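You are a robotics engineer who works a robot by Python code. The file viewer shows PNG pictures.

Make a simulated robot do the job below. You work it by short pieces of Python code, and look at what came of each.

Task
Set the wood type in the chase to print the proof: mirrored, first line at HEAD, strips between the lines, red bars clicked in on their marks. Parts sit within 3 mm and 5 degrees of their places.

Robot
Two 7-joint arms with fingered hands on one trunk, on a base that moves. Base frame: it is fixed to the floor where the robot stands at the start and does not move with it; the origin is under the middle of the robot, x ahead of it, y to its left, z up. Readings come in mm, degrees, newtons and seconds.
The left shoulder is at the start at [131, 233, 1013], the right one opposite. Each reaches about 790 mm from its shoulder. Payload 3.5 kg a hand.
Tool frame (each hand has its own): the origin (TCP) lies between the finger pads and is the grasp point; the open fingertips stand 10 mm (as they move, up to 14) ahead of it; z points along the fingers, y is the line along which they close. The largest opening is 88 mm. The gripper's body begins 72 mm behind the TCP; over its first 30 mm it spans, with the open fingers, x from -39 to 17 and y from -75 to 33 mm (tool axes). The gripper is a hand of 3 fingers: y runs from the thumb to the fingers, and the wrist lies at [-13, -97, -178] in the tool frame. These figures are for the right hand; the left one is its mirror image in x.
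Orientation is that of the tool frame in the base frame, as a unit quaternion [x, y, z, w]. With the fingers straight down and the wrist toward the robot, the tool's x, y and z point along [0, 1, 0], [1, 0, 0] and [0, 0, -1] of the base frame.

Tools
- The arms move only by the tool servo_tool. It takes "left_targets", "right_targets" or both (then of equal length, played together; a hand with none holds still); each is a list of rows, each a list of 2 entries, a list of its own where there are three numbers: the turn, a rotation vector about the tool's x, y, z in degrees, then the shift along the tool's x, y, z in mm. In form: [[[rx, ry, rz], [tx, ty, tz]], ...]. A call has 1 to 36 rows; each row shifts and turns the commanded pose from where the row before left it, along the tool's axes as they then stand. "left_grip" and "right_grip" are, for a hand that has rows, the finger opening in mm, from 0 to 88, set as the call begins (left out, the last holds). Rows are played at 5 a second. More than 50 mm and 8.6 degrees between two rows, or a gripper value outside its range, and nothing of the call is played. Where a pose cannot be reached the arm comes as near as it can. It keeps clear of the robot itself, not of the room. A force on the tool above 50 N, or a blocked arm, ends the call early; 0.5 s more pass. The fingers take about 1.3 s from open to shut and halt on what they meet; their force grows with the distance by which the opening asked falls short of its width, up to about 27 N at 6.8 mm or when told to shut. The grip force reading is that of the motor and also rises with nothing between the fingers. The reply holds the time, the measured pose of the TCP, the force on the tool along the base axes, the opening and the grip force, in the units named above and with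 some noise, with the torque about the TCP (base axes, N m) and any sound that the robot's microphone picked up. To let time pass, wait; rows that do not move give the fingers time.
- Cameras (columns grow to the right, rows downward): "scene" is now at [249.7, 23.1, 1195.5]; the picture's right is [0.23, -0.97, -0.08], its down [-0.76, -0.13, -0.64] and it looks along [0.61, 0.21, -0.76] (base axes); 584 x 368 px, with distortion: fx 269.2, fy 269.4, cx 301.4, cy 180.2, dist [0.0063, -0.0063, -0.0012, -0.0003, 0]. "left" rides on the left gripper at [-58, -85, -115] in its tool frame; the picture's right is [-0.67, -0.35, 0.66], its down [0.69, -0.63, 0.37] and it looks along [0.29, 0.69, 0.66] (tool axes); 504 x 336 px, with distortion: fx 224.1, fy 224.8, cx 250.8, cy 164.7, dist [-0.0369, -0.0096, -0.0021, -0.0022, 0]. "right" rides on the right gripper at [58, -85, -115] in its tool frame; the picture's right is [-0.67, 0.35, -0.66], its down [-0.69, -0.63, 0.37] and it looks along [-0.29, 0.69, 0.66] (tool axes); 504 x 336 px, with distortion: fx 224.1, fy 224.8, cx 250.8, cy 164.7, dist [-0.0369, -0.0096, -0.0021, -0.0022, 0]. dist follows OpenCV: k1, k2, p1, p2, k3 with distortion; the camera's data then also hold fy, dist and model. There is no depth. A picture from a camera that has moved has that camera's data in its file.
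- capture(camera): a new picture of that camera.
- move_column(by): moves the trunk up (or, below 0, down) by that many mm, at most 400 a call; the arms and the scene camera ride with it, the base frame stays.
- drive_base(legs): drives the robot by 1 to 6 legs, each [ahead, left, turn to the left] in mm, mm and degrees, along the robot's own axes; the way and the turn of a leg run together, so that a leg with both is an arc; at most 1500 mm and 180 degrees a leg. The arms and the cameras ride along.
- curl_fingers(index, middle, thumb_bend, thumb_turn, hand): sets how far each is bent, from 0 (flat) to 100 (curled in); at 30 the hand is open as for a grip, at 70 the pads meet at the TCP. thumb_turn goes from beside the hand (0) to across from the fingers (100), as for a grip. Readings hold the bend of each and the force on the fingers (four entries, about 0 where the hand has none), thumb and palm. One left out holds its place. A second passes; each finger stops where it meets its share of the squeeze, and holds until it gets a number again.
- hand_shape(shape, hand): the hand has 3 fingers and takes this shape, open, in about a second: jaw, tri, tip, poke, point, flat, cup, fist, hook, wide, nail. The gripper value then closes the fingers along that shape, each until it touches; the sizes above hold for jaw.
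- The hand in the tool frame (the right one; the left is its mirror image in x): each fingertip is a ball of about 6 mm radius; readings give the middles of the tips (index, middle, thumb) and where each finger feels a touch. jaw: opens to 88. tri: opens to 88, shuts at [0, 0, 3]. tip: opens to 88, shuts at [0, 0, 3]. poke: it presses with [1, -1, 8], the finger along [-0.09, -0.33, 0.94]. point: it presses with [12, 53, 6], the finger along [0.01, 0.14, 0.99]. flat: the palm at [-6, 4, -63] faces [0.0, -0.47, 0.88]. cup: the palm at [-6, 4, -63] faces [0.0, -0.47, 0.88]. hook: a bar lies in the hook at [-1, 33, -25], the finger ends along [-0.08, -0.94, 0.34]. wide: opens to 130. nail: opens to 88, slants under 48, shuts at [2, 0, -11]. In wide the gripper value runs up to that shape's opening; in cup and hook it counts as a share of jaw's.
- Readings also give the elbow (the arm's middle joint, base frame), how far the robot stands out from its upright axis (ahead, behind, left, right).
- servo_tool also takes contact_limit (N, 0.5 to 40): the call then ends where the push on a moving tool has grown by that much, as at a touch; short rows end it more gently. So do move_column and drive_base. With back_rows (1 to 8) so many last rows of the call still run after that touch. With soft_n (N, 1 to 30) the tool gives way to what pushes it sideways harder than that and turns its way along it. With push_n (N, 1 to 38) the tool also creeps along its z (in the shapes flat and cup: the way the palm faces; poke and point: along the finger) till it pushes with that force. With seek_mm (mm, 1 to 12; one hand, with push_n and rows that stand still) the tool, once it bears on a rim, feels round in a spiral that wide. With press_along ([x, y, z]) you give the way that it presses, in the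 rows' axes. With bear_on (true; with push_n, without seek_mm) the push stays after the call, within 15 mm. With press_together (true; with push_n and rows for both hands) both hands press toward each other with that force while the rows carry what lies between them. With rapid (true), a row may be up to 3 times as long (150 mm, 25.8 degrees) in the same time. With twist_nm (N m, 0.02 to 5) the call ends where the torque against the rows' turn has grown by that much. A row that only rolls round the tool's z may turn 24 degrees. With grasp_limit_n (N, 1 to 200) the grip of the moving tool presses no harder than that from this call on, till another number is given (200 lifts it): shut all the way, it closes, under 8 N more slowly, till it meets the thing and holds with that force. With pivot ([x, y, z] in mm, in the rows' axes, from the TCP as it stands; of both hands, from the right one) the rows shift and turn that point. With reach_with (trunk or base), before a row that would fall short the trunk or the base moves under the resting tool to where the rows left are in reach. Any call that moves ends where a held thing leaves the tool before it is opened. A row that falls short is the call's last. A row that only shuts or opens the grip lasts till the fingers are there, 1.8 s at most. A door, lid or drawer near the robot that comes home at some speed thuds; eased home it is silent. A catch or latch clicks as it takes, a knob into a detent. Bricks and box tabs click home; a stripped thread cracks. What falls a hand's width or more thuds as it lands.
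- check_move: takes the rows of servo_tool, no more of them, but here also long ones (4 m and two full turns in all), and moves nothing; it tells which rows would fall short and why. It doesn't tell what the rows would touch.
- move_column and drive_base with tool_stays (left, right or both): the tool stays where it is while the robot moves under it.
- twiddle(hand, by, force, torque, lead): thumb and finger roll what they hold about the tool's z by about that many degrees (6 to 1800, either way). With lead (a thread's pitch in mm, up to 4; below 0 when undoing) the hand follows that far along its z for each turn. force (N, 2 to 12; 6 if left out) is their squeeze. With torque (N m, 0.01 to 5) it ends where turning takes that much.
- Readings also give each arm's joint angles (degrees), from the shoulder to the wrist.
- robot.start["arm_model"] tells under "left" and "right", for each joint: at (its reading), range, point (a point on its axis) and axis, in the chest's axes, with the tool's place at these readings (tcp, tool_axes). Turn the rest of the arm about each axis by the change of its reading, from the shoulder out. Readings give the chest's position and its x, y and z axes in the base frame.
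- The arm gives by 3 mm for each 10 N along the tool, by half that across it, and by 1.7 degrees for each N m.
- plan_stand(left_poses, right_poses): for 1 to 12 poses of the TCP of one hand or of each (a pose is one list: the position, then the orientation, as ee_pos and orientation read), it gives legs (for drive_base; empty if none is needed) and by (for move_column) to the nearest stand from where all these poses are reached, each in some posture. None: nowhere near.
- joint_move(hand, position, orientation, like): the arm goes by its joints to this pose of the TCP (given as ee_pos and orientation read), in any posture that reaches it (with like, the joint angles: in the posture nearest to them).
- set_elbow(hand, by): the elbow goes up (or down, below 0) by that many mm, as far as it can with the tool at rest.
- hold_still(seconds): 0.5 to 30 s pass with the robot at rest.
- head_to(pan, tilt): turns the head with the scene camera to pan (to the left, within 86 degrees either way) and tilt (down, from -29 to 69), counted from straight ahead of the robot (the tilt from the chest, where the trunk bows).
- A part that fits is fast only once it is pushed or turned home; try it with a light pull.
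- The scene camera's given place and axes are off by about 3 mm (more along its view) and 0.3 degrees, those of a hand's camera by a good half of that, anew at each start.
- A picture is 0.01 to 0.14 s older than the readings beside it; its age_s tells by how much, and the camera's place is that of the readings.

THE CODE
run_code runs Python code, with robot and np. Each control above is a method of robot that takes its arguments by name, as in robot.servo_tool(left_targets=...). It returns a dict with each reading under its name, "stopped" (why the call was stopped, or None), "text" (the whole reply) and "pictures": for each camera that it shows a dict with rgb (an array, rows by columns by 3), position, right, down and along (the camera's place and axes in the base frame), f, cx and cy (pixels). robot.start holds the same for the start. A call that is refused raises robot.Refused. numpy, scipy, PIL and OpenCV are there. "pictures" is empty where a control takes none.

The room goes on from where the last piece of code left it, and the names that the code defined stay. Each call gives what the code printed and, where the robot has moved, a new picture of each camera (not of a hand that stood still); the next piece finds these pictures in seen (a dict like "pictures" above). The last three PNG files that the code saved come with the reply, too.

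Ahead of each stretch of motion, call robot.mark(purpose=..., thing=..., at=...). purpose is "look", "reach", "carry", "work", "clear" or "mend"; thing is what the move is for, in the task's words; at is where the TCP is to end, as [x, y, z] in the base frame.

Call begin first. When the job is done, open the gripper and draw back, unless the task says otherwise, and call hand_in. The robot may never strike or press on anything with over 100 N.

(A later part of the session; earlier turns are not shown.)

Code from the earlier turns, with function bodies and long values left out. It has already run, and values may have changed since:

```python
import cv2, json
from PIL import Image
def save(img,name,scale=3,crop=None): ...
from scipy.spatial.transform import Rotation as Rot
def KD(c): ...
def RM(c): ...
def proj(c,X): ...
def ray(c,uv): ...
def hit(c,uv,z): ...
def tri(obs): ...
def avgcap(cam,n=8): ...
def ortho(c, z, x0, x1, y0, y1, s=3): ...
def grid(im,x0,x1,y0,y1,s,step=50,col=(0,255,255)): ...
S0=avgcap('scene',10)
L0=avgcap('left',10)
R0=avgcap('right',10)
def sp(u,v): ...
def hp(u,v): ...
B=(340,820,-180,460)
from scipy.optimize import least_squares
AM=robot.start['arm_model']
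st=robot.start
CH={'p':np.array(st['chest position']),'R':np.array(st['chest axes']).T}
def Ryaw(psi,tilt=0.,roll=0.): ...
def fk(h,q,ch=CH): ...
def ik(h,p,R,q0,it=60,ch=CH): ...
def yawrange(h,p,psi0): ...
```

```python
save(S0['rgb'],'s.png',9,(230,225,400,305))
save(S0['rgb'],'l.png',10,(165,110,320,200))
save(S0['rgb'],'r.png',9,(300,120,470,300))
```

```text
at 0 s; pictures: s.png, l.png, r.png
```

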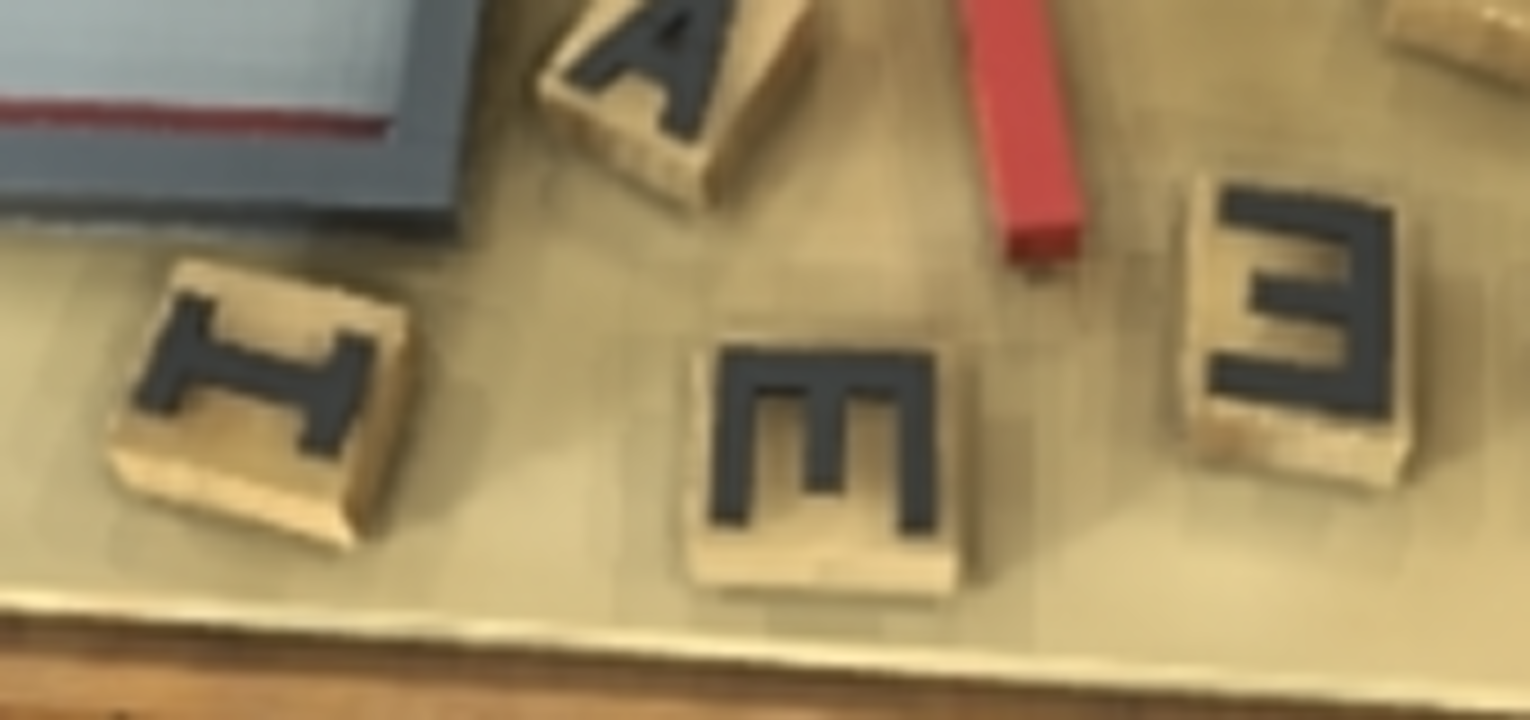

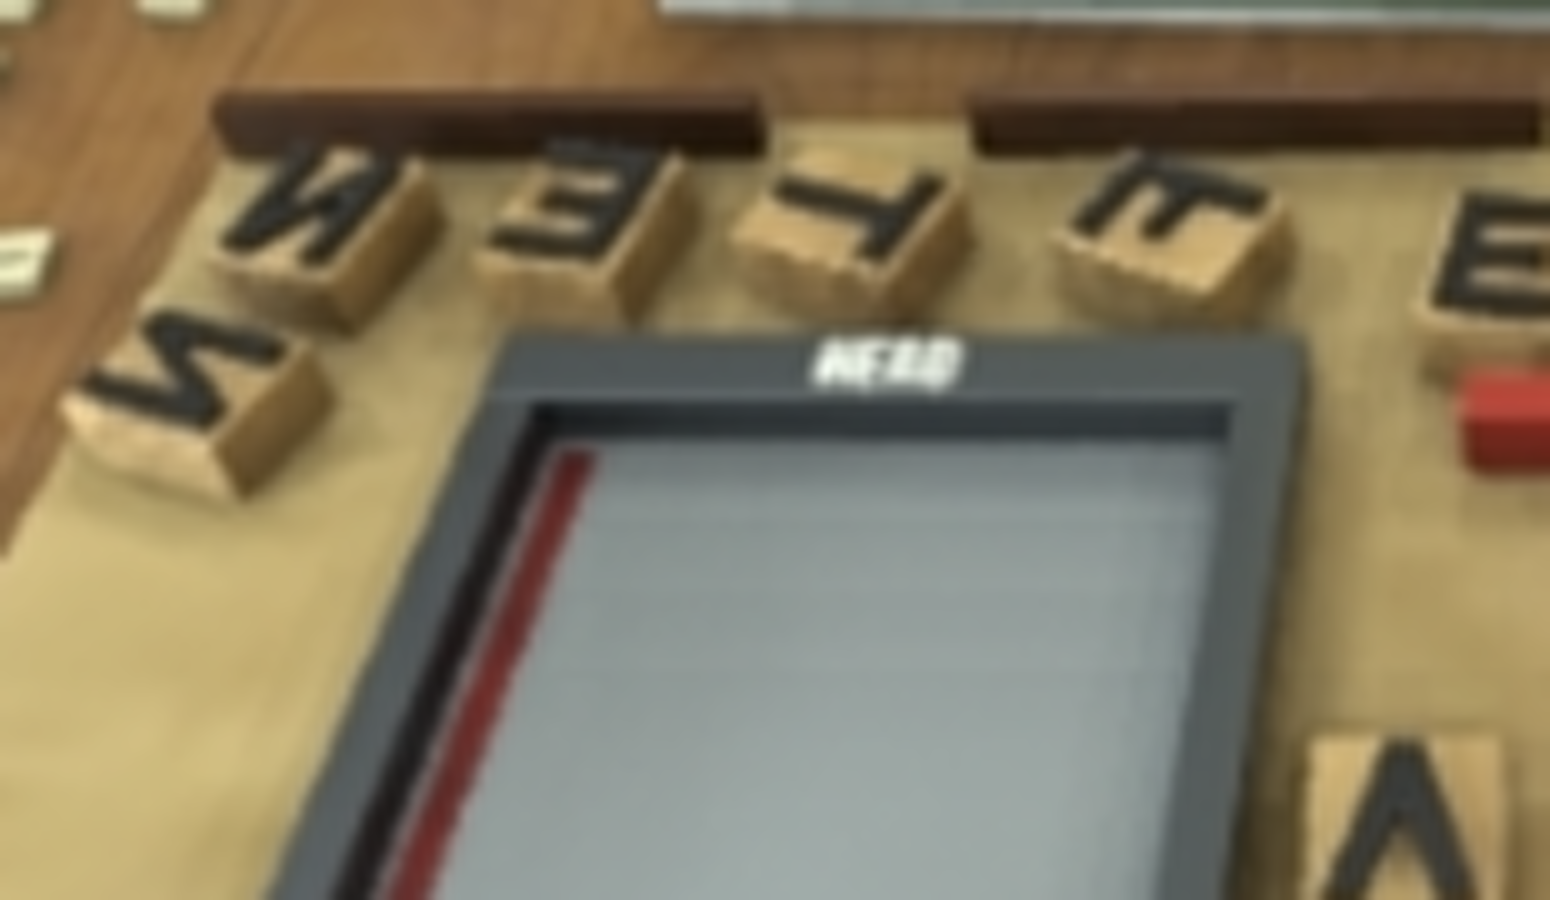

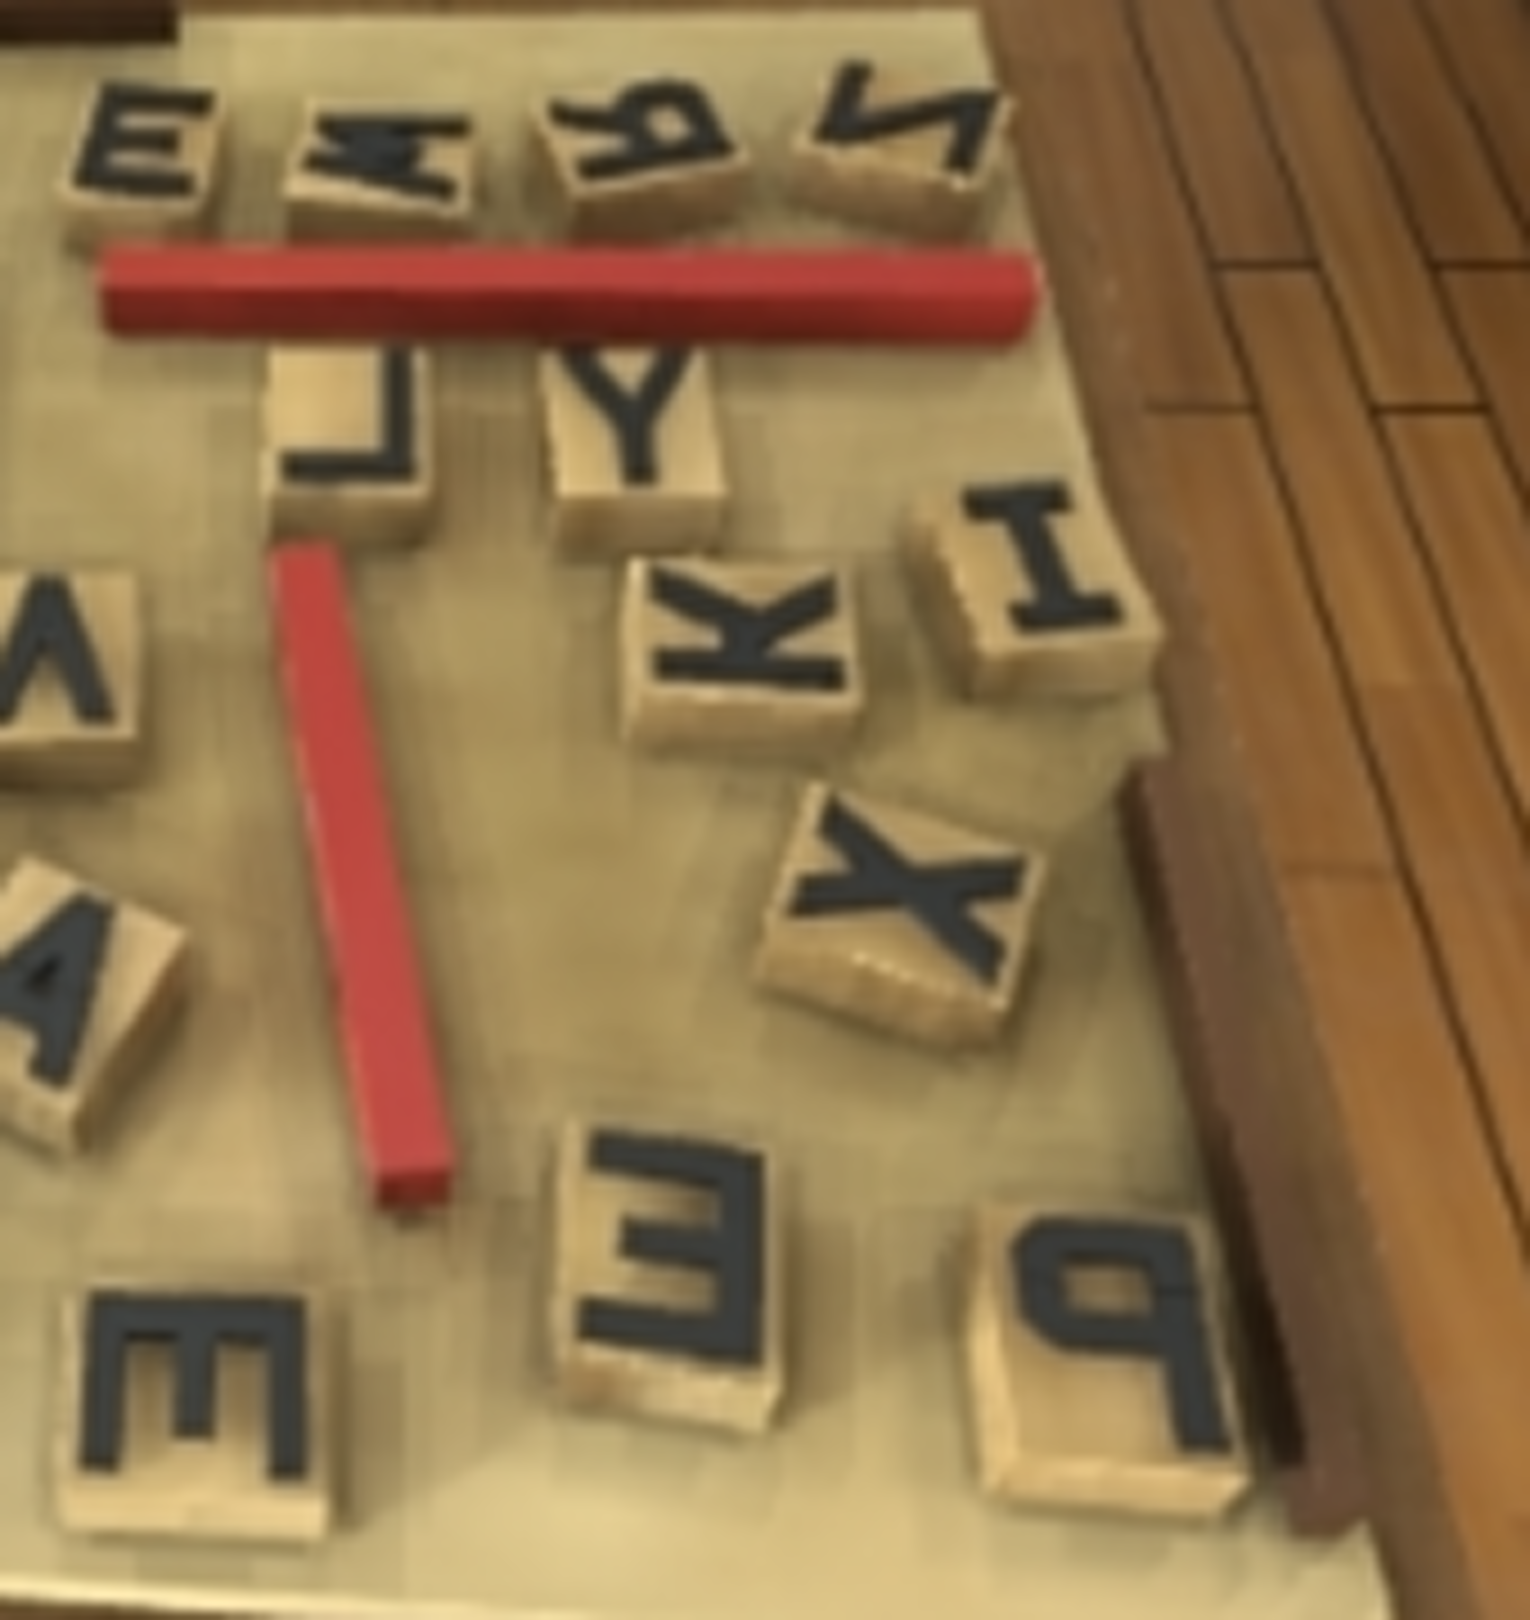

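```python
save(S0['rgb'],'s.png',10,(250,0,365,115))
save(R0['rgb'],'r.png',8,(0,60,220,260))
save(L0['rgb'],'l.png',8,(280,110,504,320))
```

```text
at 0 s; pictures: s.png, r.png, l.png
```

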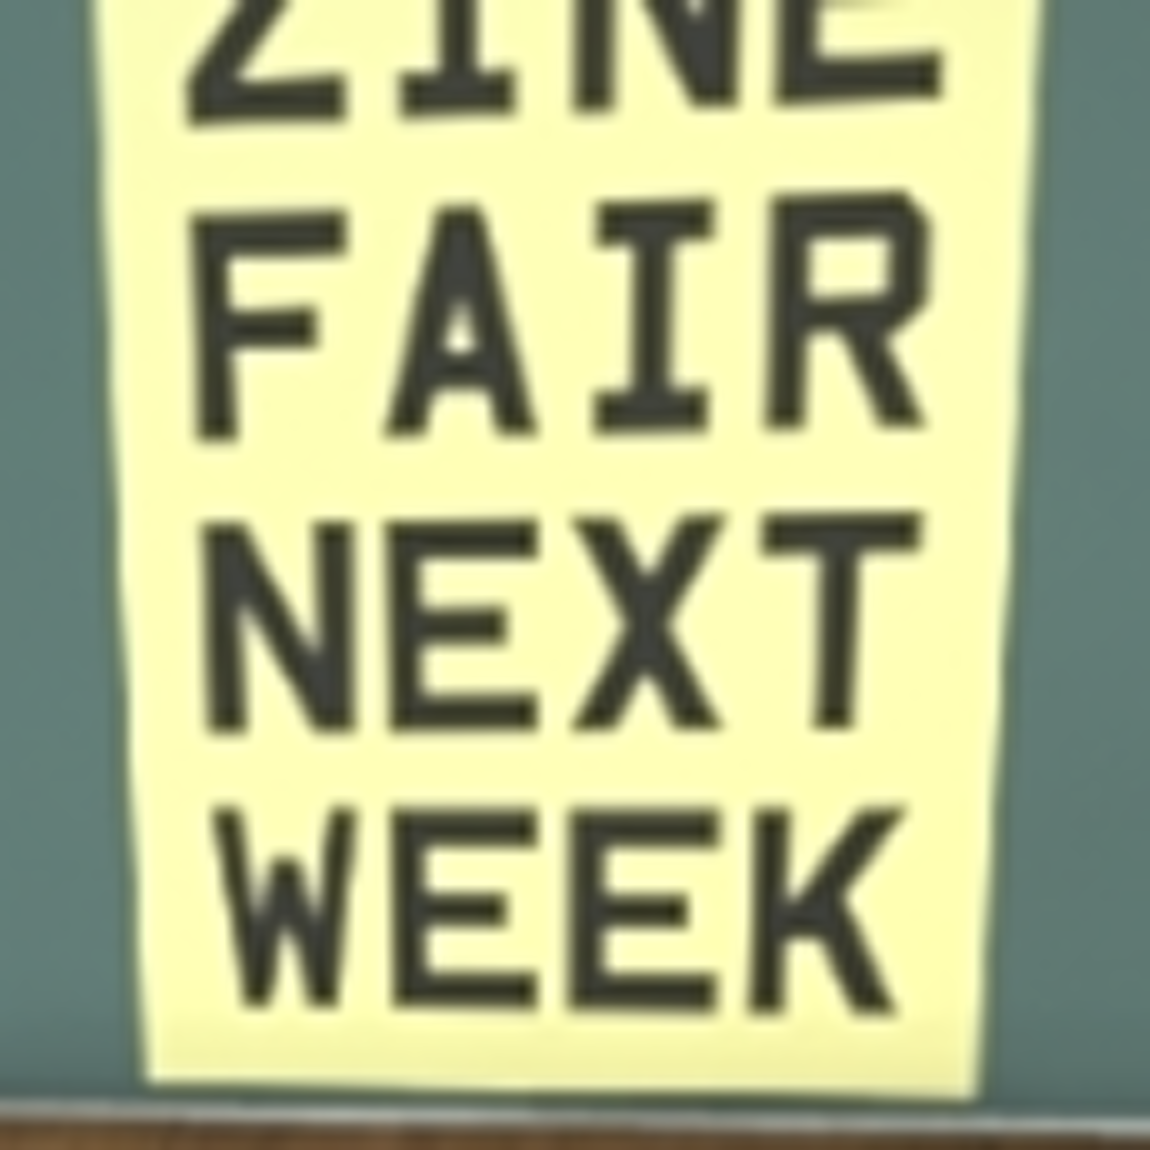

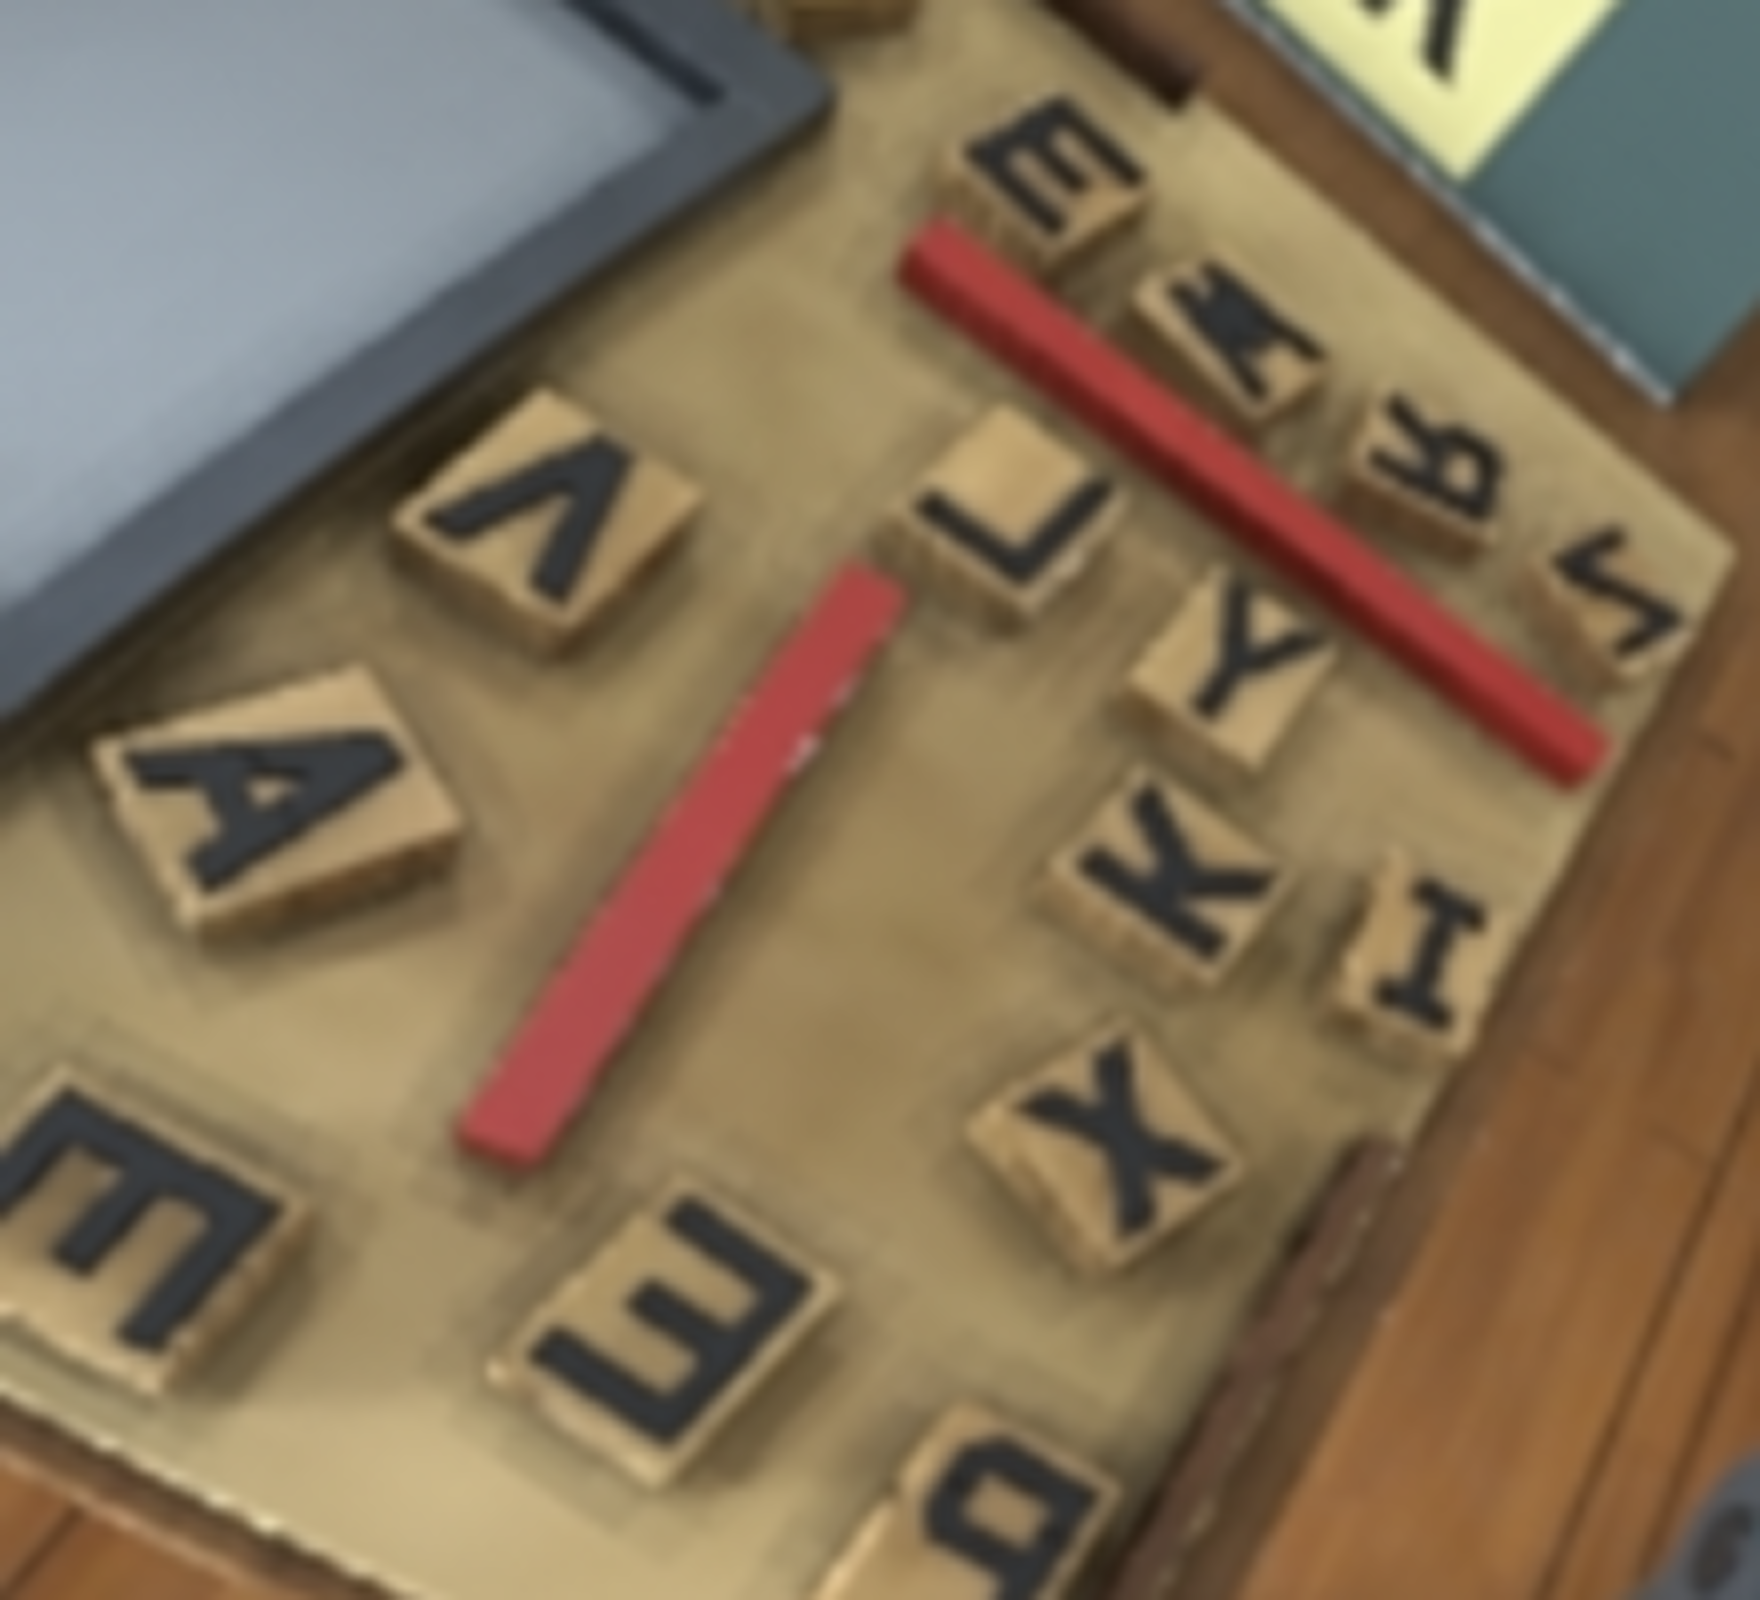

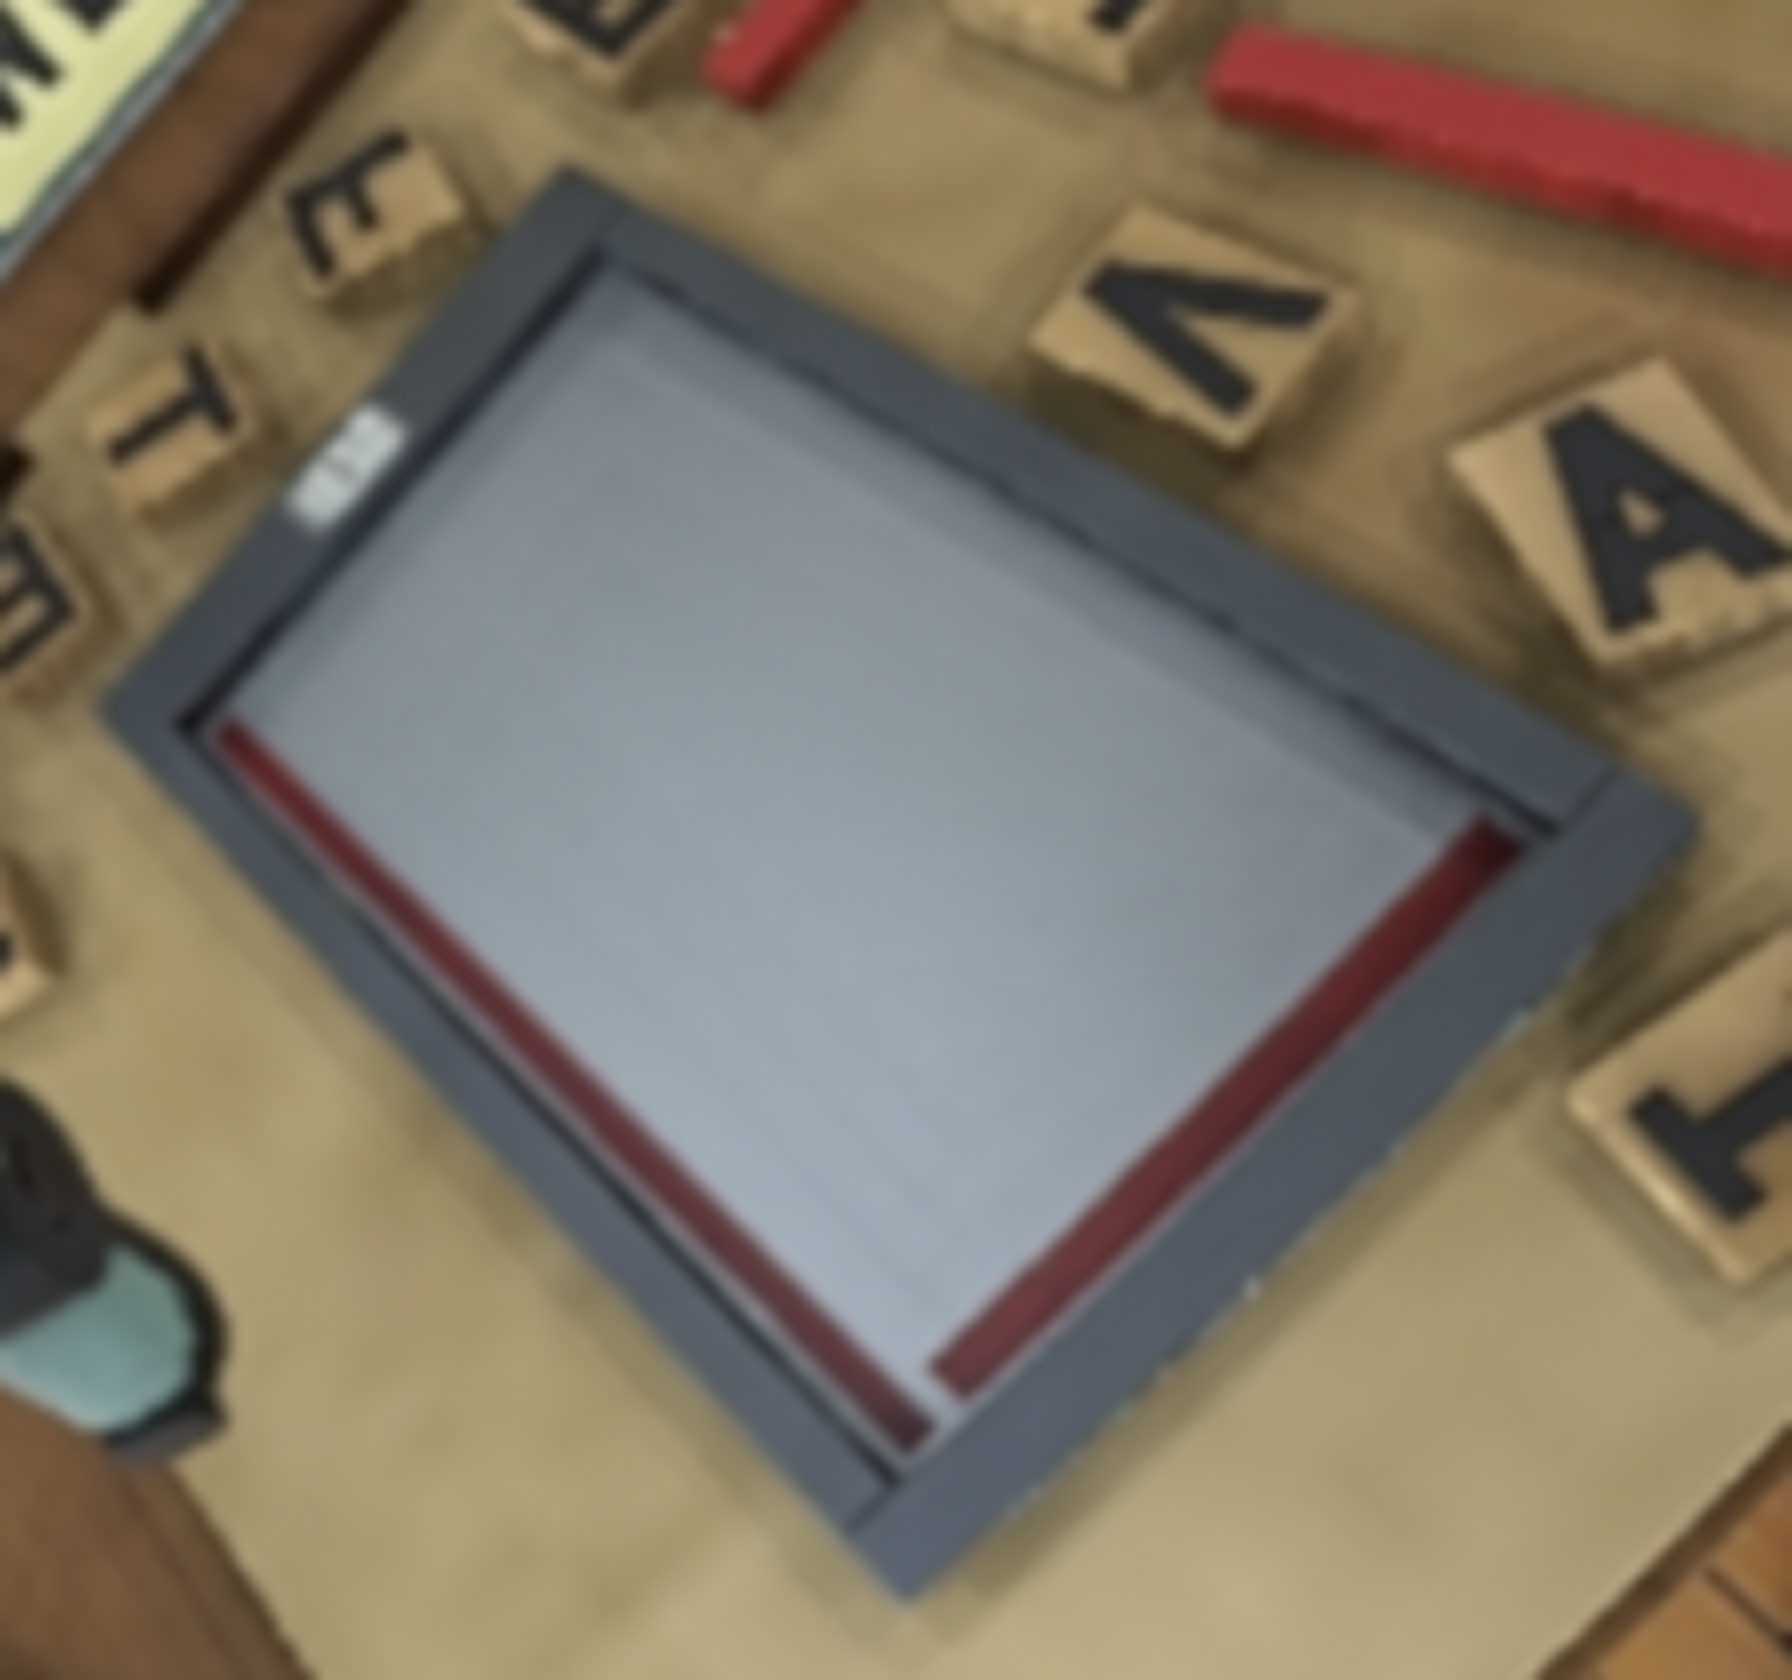

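```python
from scipy.ndimage import gaussian_filter, map_coordinates
def rect(x0,x1,y0,y1): return [(x0,y0),(x1,y0),(x1,y1),(x0,y1)]
def dg(xb0,xb1,yb,xt0,xt1,yt): return [(xb0,yb),(xb1,yb),(xt1,yt),(xt0,yt)]
sw,sh=0.24,0.175
stem=rect(0,sw,0,1); top=rect(0,1,1-sh,1); bot=rect(0,1,0,sh); mid=rect(0,.78,.5-sh/2+.01,.5+sh/2-.01)
bowl=[[(0,1-sh),(.97,1-sh),(.85,1),(0,1)],[(0,.42),(.82,.42),(1,.53),(1,.58),(0,.58)],[(.76,.5),(1,.53),(1,.89),(.85,1),(.76,1)]]
GL={'E':[stem,top,bot,mid],'F':[stem,top,mid],'L':[stem,bot],
'I':[rect(.14,.86,0,sh),rect(.14,.86,1-sh,1),rect(.38,.62,0,1)],'T':[top,rect(.38,.62,0,1)],
'N':[stem,rect(1-sw,1,0,1),dg(.72,1,0,0,.28,1)],'Z':[top,bot,dg(0,.3,sh,.7,1,1-sh)],
'X':[dg(0,.3,0,.7,1,1),dg(.7,1,0,0,.3,1)],
'A':[dg(0,.27,0,.365,.635,1),dg(.73,1,0,.365,.635,1),rect(.2,.8,.2,.36)],
'V':[dg(.365,.635,0,0,.27,1),dg(.365,.635,0,.73,1,1)],
'Y':[dg(.38,.62,.45,0,.28,1),dg(.38,.62,.45,.72,1,1),rect(.38,.62,0,.5)],
'K':[stem,dg(.1,.42,.38,.68,1,1),dg(.7,1,0,.3,.6,.58)],
'R':[stem]+bowl+[dg(.72,1,0,.4,.68,.45)],'P':[stem]+bowl,
'W':[dg(.21,.39,0,0,.19,1),dg(.21,.39,0,.41,.59,.74),dg(.61,.79,0,.41,.59,.74),dg(.61,.79,0,.81,1,1)]}
GT={}
for k,ps in GL.items():
    im=np.zeros((600,600),np.uint8)
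    for p in ps: cv2.fillPoly(im,[np.round((np.array(p)*400+100-.5)*16).astype(np.int32)],255,cv2.LINE_8,4)
    GT[k]=gaussian_filter(im.astype(np.float32)/255,2.5)
G=dict(lw=30.,lh=38.,rel=2.5,bw=36.,bh=44.)
PSF={'scene':.7,'left':1.0,'right':.8}
def local(P,x,y,a):
    a=np.radians(a); dx=P[...,0]-x; dy=P[...,1]-y
    return -dx*np.sin(a)+dy*np.cos(a), dx*np.cos(a)+dy*np.sin(a)   # u: to the left (= reading direction of mirrored glyph), v: up
def fitletter(c,ch,x,y,a,z,psf,free=False,mask=None,ret=False,g=None,it=2):
    g=g or G; SS=3
    for _ in range(it):
        ar=np.radians(a); up=np.array([np.cos(ar),np.sin(ar)]); lf=np.array([-np.sin(ar),np.cos(ar)])
        cs=np.array([[*(np.array([x,y])+i*lf*25+j*up*29),z] for i in(-1,1) for j in(-1,1)])
        uv=proj(c,cs); H,W=c['rgb'].shape[:2]
        if uv.min()<-5000: return None
        u0,v0=np.maximum(np.floor(uv.min(0)).astype(int)-3,0); u1,v1=np.minimum(np.ceil(uv.max(0)).astype(int)+4,[W,H])
        if u1-u0<8 or v1-v0<8: return None
        if u1-u0>70: SS=2
        U,V=np.meshgrid(u0+(np.arange((u1-u0)*SS)+.5)/SS-.5,v0+(np.arange((v1-v0)*SS)+.5)/SS-.5)
        d=ray(c,np.c_[U.ravel(),V.ravel()]).reshape(U.shape+(3,)); d=d/d[...,2:3]
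        o=c['position']
        def at(zz): return o+d*(zz-o[2])
        def down(m): return m.reshape(v1-v0,SS,u1-u0,SS).mean((1,3))
        lu,lv=local(at(z-g['rel']/2),x,y,a)
        roi=down(((np.abs(lu)<g['bw']/2-.3)&(np.abs(lv)<g['bh']/2-.3)).astype(float))>.6
        full=roi.sum()
        if mask is not None: roi&=mask[v0:v1,u0:u1]
        if roi.sum()<40: return None
        I=(c['f32'] if 'f32' in c else c['rgb'].astype(np.float32))[v0:v1,u0:u1,0][roi]
        yy,xx=np.nonzero(roi); xx=(xx-xx.mean())/10; yy=(yy-yy.mean())/10
        def model(p):
            lw,lh,rel,ps=(p[3:] if free else (g['lw'],g['lh'],g['rel'],psf))
            m=0
            for zz in (z,z-rel/2,z-rel):
                lu,lv=local(at(zz),*p[:3])
                m=np.maximum(m,map_coordinates(GT[ch],[(lv/lh+.5)*400+99.5,(lu/lw+.5)*400+99.5],order=1))
            return gaussian_filter(down(m),ps)[roi]
        def res(p):
            m=model(p); A=np.c_[np.ones_like(m),m,xx*(1-m),yy*(1-m)]
            k=np.linalg.lstsq(A,I,rcond=None)[0]; res.k=k
            return A@k-I
        p0=[x,y,a]+([g['lw'],g['lh'],g['rel'],psf] if free else [])
        r=least_squares(lambda dp:res(np.array(p0)+dp-1),np.ones(len(p0)),diff_step=.03,loss='soft_l1',f_scale=12,max_nfev=25)
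        p=np.array(p0)+r.x-1; x,y,a=p[:3]
    rr=res(p)
    return dict(p=p,rms=np.sqrt(np.mean(rr**2))/max(1,-res.k[1]),con=-res.k[1],n=int(roi.sum()),vis=roi.sum()/max(full,1),uv=proj(c,np.array([[x,y,z]]))[0])
BL={'Z':[750,-50,-104],'I1':[612,-78,15],'N1':[630,435,-98],'N2':[690,435,-12],'E1':[705,365,-2],'T':[710,298,-102],'F':[718,222,72],'E2':[715,135,182],'W':[719,74,-88],'R':[738,15,-66],'K':[580,-20,-87],'X':[522,-53,-104],'A':[470,104,-18],'I2':[392,162,90],'E3':[400,62,98],'E4':[442,-15,0],'P':[442,-85,2],'V':[550,124,190],'L':[630,70,8],'Y':[640,7,8]}
for nm,c in (('scene',S0),('left',L0),('right',R0)):
    for k in ('E4','E3','K','A','X','I2','E2','N1','T','V'):
        x,y,a=BL[k]
        if nm!='scene': x+=3
        u=proj(c,np.array([[x,y,787.]]))[0]
        if not(12<u[0]<c['rgb'].shape[1]-12 and 12<u[1]<c['rgb'].shape[0]-12): continue
        r=fitletter(c,k[0],x,y,a,787,PSF[nm],free=True)
        print(nm,k,r['p'].round(2),round(r['rms'],3),r['n'])
```

```text
scene E4 [442.6  -14.6    1.81  30.29  37.83   6.54   0.95] 0.1 595
scene E3 [401.99  62.27 100.03  27.35  37.85  10.2    0.68] 0.153 647
scene K [581.53 -19.84 -84.59  29.88  37.7    2.45   0.61] 0.052 348
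scene A [473.5  104.24 -17.58  29.25  37.5    5.35   0.76] 0.099 441
scene X [ 522.85  -53.05 -102.82   29.94   38.1     2.75    0.65] 0.059 450
scene I2 [392.28 162.82  87.91  28.51  38.06   7.68   0.79] 0.105 567
scene E2 [7.1469e+02 1.3542e+02 1.8125e+02 2.9940e+01 3.8340e+01 4.0900e+00
 6.4000e-01] 0.055 186
scene N1 [ 630.13  435.54 -100.89   30.24   39.66    2.78    0.68] 0.076 180
scene T [ 7.0907e+02  2.9870e+02 -1.0103e+02  3.1610e+01  3.9720e+01  2.3200e+00
  6.7000e-01] 0.054 163
scene V [551.11 123.07 191.48  29.    35.52   6.15   0.78] 0.103 321
left K [585.74 -19.01 -84.71  30.18  38.55   3.05   0.91] 0.063 579
left A [476.68 105.6  -17.83  30.17  38.66   3.22   0.97] 0.043 895
left E2 [719.36 135.76 181.11  29.43  38.56   3.28   0.92] 0.045 289
left N1 [ 635.14  436.28 -100.75   30.29   38.18    2.47    1.01] 0.045 249
left T [ 714.29  299.38 -100.85   32.69   39.43    0.95    1.04] 0.04 227
left V [554.09 123.82 191.29  29.9   38.57   2.29   0.99] 0.043 624
right E4 [446.22 -10.88   2.47  29.95  37.67   5.25   0.91] 0.056 785
right E3 [405.49  65.84  99.16  29.22  37.64   9.78   0.96] 0.122 890
right K [586.08 -16.72 -84.23  30.68  38.19   2.22   0.95] 0.05 390
right A [477.29 107.47 -17.82  30.22  38.22   2.85   0.86] 0.059 791
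right X [ 526.84  -49.63 -102.54   30.08   38.57    2.14    1.  ] 0.047 486
right E2 [719.24 137.97 181.44  29.69  38.15   3.37   0.91] 0.044 276
right T [ 714.9   301.37 -101.77   30.69   39.68    2.89    0.89] 0.072 316
right V [554.96 125.84 191.21  29.83  38.65   3.32   0.91] 0.062 567
at 0 s; pictures: none, as the robot has not moved
```

```python
G.update(lw=30.,lh=38.,rel=3.)
PSF={'scene':.65,'left':.97,'right':.9}
S0['name']='scene';L0['name']='left';R0['name']='right'
OBS=[]  # (view, key, uv, yaw, sigma)
for c in (S0,L0,R0):
    for k,(x,y,a) in BL.items():
        nm=c['name']
        if nm!='scene': x+=4
        if nm=='right': y+=3
        u=proj(c,np.array([[x,y,787.]]))[0]
        if not(9<u[0]<c['rgb'].shape[1]-9 and 9<u[1]<c['rgb'].shape[0]-9): continue
        r=fitletter(c,k[0],x,y,a,787,PSF[nm])
        if r is None: continue
        print(nm,k,r['p'].round(1),round(r['rms'],3),end=' | ')
        OBS.append((c,k,r['uv'],r['p'][2],.12+r['rms']))
    print()
def corr(c,e):
    M=RM(c); c2=dict(c); c2['position']=c['position']+e[:3]@M
    M2=Rot.from_rotvec(np.radians(e[3:])).as_matrix().T@M
    c2['right'],c2['down'],c2['along']=M2
    return c2
keys=list(BL)
SIG={'scene':np.array([2,2,3.5,.2,.2,.2]),'left':np.array([1.2,1.2,2,.12,.12,.12]),'right':np.array([1.2,1.2,2,.12,.12,.12])}
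def unpack(v):
    E={n:v[6*i:6*i+6] for i,n in enumerate(('scene','left','right'))}
    return E,v[18],{k:v[19+2*i:21+2*i] for i,k in enumerate(keys)}
def res(v):
    E,z,Q=unpack(v); out=[E[n]/SIG[n] for n in E]
    cc={id(c):corr(c,E[c['name']]) for c in (S0,L0,R0)}
    for c,k,uv,a,s in OBS: out.append((proj(cc[id(c)],np.array([[*Q[k],z]]))[0]-uv)/s)
    return np.concatenate(out)
v0=np.r_[np.zeros(18),787,np.concatenate([BL[k][:2] for k in keys])]
r=least_squares(res,v0,loss='soft_l1'); CE,ZT,Q=unpack(r.x)
cov=np.linalg.inv(r.jac.T@r.jac); print({n:e.round(2) for n,e in CE.items()},ZT,np.sqrt(np.diag(cov))[18:23],np.sqrt(np.mean(r.fun[18:]**2)))
for k in keys: BL[k]=[*Q[k],np.average([o[3] for o in OBS if o[1]==k])]
print({k:np.round(v,1).tolist() for k,v in BL.items()})
```

```text
scene Z [ 749.   -50.6 -103.5] 0.059 | scene I1 [610.8 -79.   17.3] 0.049 | scene N1 [ 630.1  435.3 -100.1] 0.059 | scene N2 [689.1 432.6  -5.3] 0.093 | scene E1 [700.4 365.9  -1.1] 0.113 | scene T [ 709.2  298.3 -101.1] 0.058 | scene F [718.1 218.4  72.4] 0.066 | scene E2 [714.  135.1 181.1] 0.067 | scene W [718.8  74.2 -91.6] 0.068 | scene R [735.9  13.6 -67.2] 0.066 | scene K [581.8 -19.9 -84.7] 0.056 | scene X [ 522.9  -53.1 -102.9] 0.059 | scene A [472.8 104.2 -17.2] 0.107 | scene I2 [391.6 162.3  88. ] 0.123 | scene E3 [400.3  61.9 100. ] 0.173 | scene E4 [441.8 -14.4   1.8] 0.127 | scene P [440.5 -86.9   5.6] 0.125 | scene V [550.1 122.8 191.3] 0.116 | scene L [627.4  70.1   8.7] 0.047 | scene Y [636.4   7.1   9.8] 0.074 | 
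left Z [ 754.   -50.3 -103.1] 0.052 | left I1 [614.5 -77.7  17.2] 0.052 | left N1 [ 635.3  436.4 -100.5] 0.047 | left N2 [695.5 433.7  -5.7] 0.069 | left E1 [706.3 366.6  -1. ] 0.082 | left T [ 714.9  299.  -101. ] 0.05 | left F [723.6 219.   73.6] 0.051 | left E2 [719.2 135.6 180.9] 0.049 | left W [723.7  74.5 -92. ] 0.054 | left R [741.   13.9 -67.6] 0.064 | left K [585.7 -18.9 -84.9] 0.06 | left A [476.6 105.7 -17.8] 0.045 | left V [554.1 123.7 191.4] 0.046 | left L [631.9  70.7   7.9] 0.058 | left Y [641.1   7.8   9.3] 0.067 | 
right Z [ 754.   -47.9 -103.5] 0.06 | right I1 [614.8 -75.9  18. ] 0.05 | right T [ 714.7  300.8 -101.5] 0.057 | right F [723.  221.1  74.6] 0.064 | right E2 [719.1 137.8 181.4] 0.047 | right W [723.6  77.1 -91.3] 0.062 | right R [740.7  16.2 -67.8] 0.057 | right K [586.2 -16.7 -84.3] 0.054 | right X [ 527.   -49.6 -102.6] 0.058 | right A [477.3 107.5 -17.8] 0.059 | right E3 [404.9  65.1  99.5] 0.148 | right E4 [446.  -10.8   2.5] 0.061 | right P [444.6 -83.2   5.4] 0.076 | right V [554.7 125.8 191.3] 0.058 | right L [632.1  73.1   7.6] 0.06 | right Y [641.1  10.2   9.6] 0.086 | 
{'scene': array([-1.75, -1.27,  3.89,  0.25,  0.1 ,  0.03]), 'left': array([-0.01, -0.02,  0.36, -0.08,  0.09, -0.04]), 'right': array([ 0.25,  0.87, -0.49, -0.  ,  0.02, -0.03])} 788.9885856035103 [3.74849964 3.73437651 1.77180827 2.66673604 1.8817742 ] 0.2395609980563842
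{'Z': [751.5, -48.6, -103.4], 'I1': [613.1, -76.3, 17.5], 'N1': [633.1, 434.8, -100.3], 'N2': [692.5, 432.3, -5.5], 'E1': [703.5, 365.7, -1.0], 'T': [712.2, 298.5, -101.2], 'F': [720.7, 219.1, 73.5], 'E2': [716.7, 136.3, 181.1], 'W': [721.2, 75.7, -91.6], 'R': [738.4, 15.3, -67.5], 'K': [584.3, -17.6, -84.6], 'X': [525.5, -50.4, -102.7], 'A': [475.9, 106.0, -17.6], 'I2': [395.3, 163.5, 88.0], 'E3': [403.9, 63.8, 99.8], 'E4': [444.9, -11.8, 2.2], 'P': [443.5, -83.8, 5.5], 'V': [552.9, 124.2, 191.3], 'L': [630.1, 71.7, 8.1], 'Y': [639.1, 9.2, 9.5]}
at 0 s; pictures: none, as the robot has not moved
```

```python
def CC(c): return corr(c,CE[c['name']])
def img32(c): return c['f32'] if 'f32' in c else c['rgb'].astype(np.float32)
def edgepts(c,A,B,n=12,rng=2.0,t0=.1,t1=.9,minstr=4,sign=0):
    ts=np.linspace(t0,t1,n); X=A+(B-A)*ts[:,None]
    uv=proj(c,X); uv2=proj(c,X+(B-A)*1e-3); t=uv2-uv; t/=np.linalg.norm(t,axis=1,keepdims=True)+1e-12; nr=np.c_[-t[:,1],t[:,0]]
    I=img32(c); H,W=I.shape[:2]; out=[]
    s=np.arange(-rng-.6,rng+.61,.1)
    for i in range(n):
        if not(4<uv[i,0]<W-5 and 4<uv[i,1]<H-5): continue
        pr=0
        for o in(-1.5,-.75,0,.75,1.5):
            p=uv[i]+s[:,None]*nr[i]+o*t[i]
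            pr=pr+cv2.remap(I,p[None,:,0].astype(np.float32),p[None,:,1].astype(np.float32),cv2.INTER_CUBIC)[0]/5
        g=np.linalg.norm(gaussian_filter(pr,(3,0),order=(1,0),mode='nearest')*10,axis=1)
        g2=g[6:-6]; j=np.argmax(g2)
        if j==0 or j==len(g2)-1 or g2[j]<minstr: continue
        out.append((ts[i],uv[i]+s[6+j]*nr[i],nr[i],g2[j]))
    return out
def edgefit(model,p0,sig,views,iters=(2.5,1.5,1.0),sigpx=.3):
    names=list(p0); v=np.array([p0[k] for k in names],float); v0=v.copy(); sg=np.array([sig.get(k,50) for k in names],float)
    for rng in iters:
        p=dict(zip(names,v)); segs=model(p); D=[]
        for vi,(c,use) in enumerate(views):
            for k in use:
                kk=k if isinstance(k,str) else k[0]; tt=(.1,.9) if isinstance(k,str) else k[1:]
                A,B=segs[kk]; n=int(np.clip(np.linalg.norm(np.diff(proj(c,np.array([A+(B-A)*tt[0],A+(B-A)*tt[1]])),axis=0))/5,2,16))
                e=edgepts(c,A,B,n,rng,*tt)
                if e: D.append((vi,kk,np.array([q[0] for q in e]),np.array([q[1] for q in e]),np.array([q[2] for q in e])))
        def res(v):
            segs=model(dict(zip(names,v))); o=[(v-v0)/sg]
            for vi,k,ts,uv,nr in D:
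                A,B=segs[k]; o.append(((proj(views[vi][0],A+(B-A)*ts[:,None])-uv)*nr).sum(1)/sigpx)
            return np.concatenate(o)
        r=least_squares(res,v,loss='soft_l1'); v=r.x
    i=len(v); rep=[]
    for vi,k,ts,uv,nr in D:
        f=r.fun[i:i+len(ts)]*sigpx; i+=len(ts); rep.append(f"{vi}:{k} n{len(ts)} {np.median(f):+.2f}/{f.std():.2f}")
    return dict(zip(names,v)),rep
def cw(p,a,b,z):
    t=np.radians(p['yaw']); return np.array([p['x']-a*np.sin(t)-b*np.cos(t),p['y']+a*np.cos(t)-b*np.sin(t),z])
def chase(p):
    f=lambda a,b,z:cw(p,a,b,z); W,L,zt,zb=p['W'],p['L'],p['zt'],p['zb']; ws,wh,wf=p['ws'],p['wh'],p['wf']
    s={}
    s['ihT']=f(0,0,zt),f(W,0,zt); s['ihB']=f(0,0,zb),f(W,0,zb); s['irT']=f(0,0,zt),f(0,L,zt); s['irB']=f(0,0,zb),f(0,L,zb)
    s['ilT']=f(W,0,zt),f(W,L,zt); s['ilB']=f(W,0,zb),f(W,L,zb); s['ifT']=f(0,L,zt),f(W,L,zt)
    s['ohT']=f(-ws,-wh,zt),f(W+ws,-wh,zt); s['orT']=f(-ws,-wh,zt),f(-ws,L+wf,zt); s['olT']=f(W+ws,-wh,zt),f(W+ws,L+wf,zt); s['ofT']=f(-ws,L+wf,zt),f(W+ws,L+wf,zt)
    s['ofB']=f(-ws,L+wf,p['zm']),f(W+ws,L+wf,p['zm'])
    s['m1a']=f(p['m1a'],3,zb),f(p['m1a'],L-3,zb); s['m1b']=f(p['m1b'],3,zb),f(p['m1b'],L-3,zb)
    s['m2a']=f(3,p['m2a'],zb),f(142,p['m2a'],zb); s['m2b']=f(3,p['m2b'],zb),f(142,p['m2b'],zb)
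    return s
def draw(c,segs,name,scale=4,crop=None,use=None):
    a=c['rgb']; crop=crop or (0,0,a.shape[1],a.shape[0])
    a=cv2.resize(a[crop[1]:crop[3],crop[0]:crop[2]],None,fx=scale,fy=scale,interpolation=cv2.INTER_CUBIC)
    for k,(A,B) in segs.items():
        if use and k not in use: continue
        uv=(proj(c,A+(B-A)*np.linspace(0,1,10)[:,None])-crop[:2]+.5)*scale-.5
        if np.abs(uv).max()<2e4: cv2.polylines(a,[np.round(uv*16).astype(np.int32)],False,(0,255,0),1,cv2.LINE_AA,4)
    Image.fromarray(a).save(name)
p0=dict(x=659,y=188,yaw=8.3,W=160,L=217,zt=782,zb=770,ws=15,wh=22,wf=15,zm=766,m1a=149,m1b=157,m2a=206,m2b=214)
Sc,Lc,Rc=CC(S0),CC(L0),CC(R0)
views=[(Sc,['ihT','ihB','irT','ilT','ifT',('ohT',.05,.35),('ohT',.65,.95),'orT','olT','m1a','m1b','m2a']),(Lc,['ihB','olT','orT','ofT','ohT','m1a','m1b','m2a','m2b']),(Rc,[('ihB',.1,.9),('irT',.05,.7),('ohT',.05,.35),('m1a',0.02,.1)])]
CHS,rep=edgefit(chase,p0,{'zm':.1},views)
print({k:round(v,2) for k,v in CHS.items()});print(rep)
draw(Sc,chase(CHS),'s.png',9,(165,135,305,260)); draw(Lc,chase(CHS),'l.png',6,(280,120,504,320))
```

```text
{'x': np.float64(661.3), 'y': np.float64(189.63), 'yaw': np.float64(8.49), 'W': np.float64(156.0), 'L': np.float64(216.12), 'zt': np.float64(779.39), 'zb': np.float64(773.58), 'ws': np.float64(18.23), 'wh': np.float64(27.26), 'wf': np.float64(17.85), 'zm': np.float64(766.0), 'm1a': np.float64(147.26), 'm1b': np.float64(159.31), 'm2a': np.float64(208.44), 'm2b': np.float64(216.84)}
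['0:ihB n10 +0.09/0.04', '0:irT n14 +0.40/0.16', '0:ilT n14 +0.08/0.07', '0:ifT n13 +0.05/0.14', '0:ohT n4 -0.65/0.04', '0:ohT n3 -0.65/0.05', '0:orT n9 +0.14/0.28', '0:olT n2 -1.14/0.01', '0:m1a n14 +0.10/0.08', '0:m1b n14 -0.09/0.06', '0:m2a n12 -0.15/0.09', '1:ihB n12 -0.00/0.06', '1:olT n16 -0.03/0.14', '1:orT n16 -0.12/0.29', '1:ofT n16 -0.03/0.37', '1:ohT n12 +0.25/0.28', '1:m1a n16 -0.11/0.12', '1:m1b n16 +0.02/0.12', '1:m2a n15 +0.11/0.10', '1:m2b n15 -0.01/0.08', '2:ihB n15 -0.11/0.07', '2:irT n15 -0.15/0.13', '2:ohT n6 -0.21/0.11', '2:m1a n2 +0.20/0.00']
at 0 s; pictures: s.png, l.png
```

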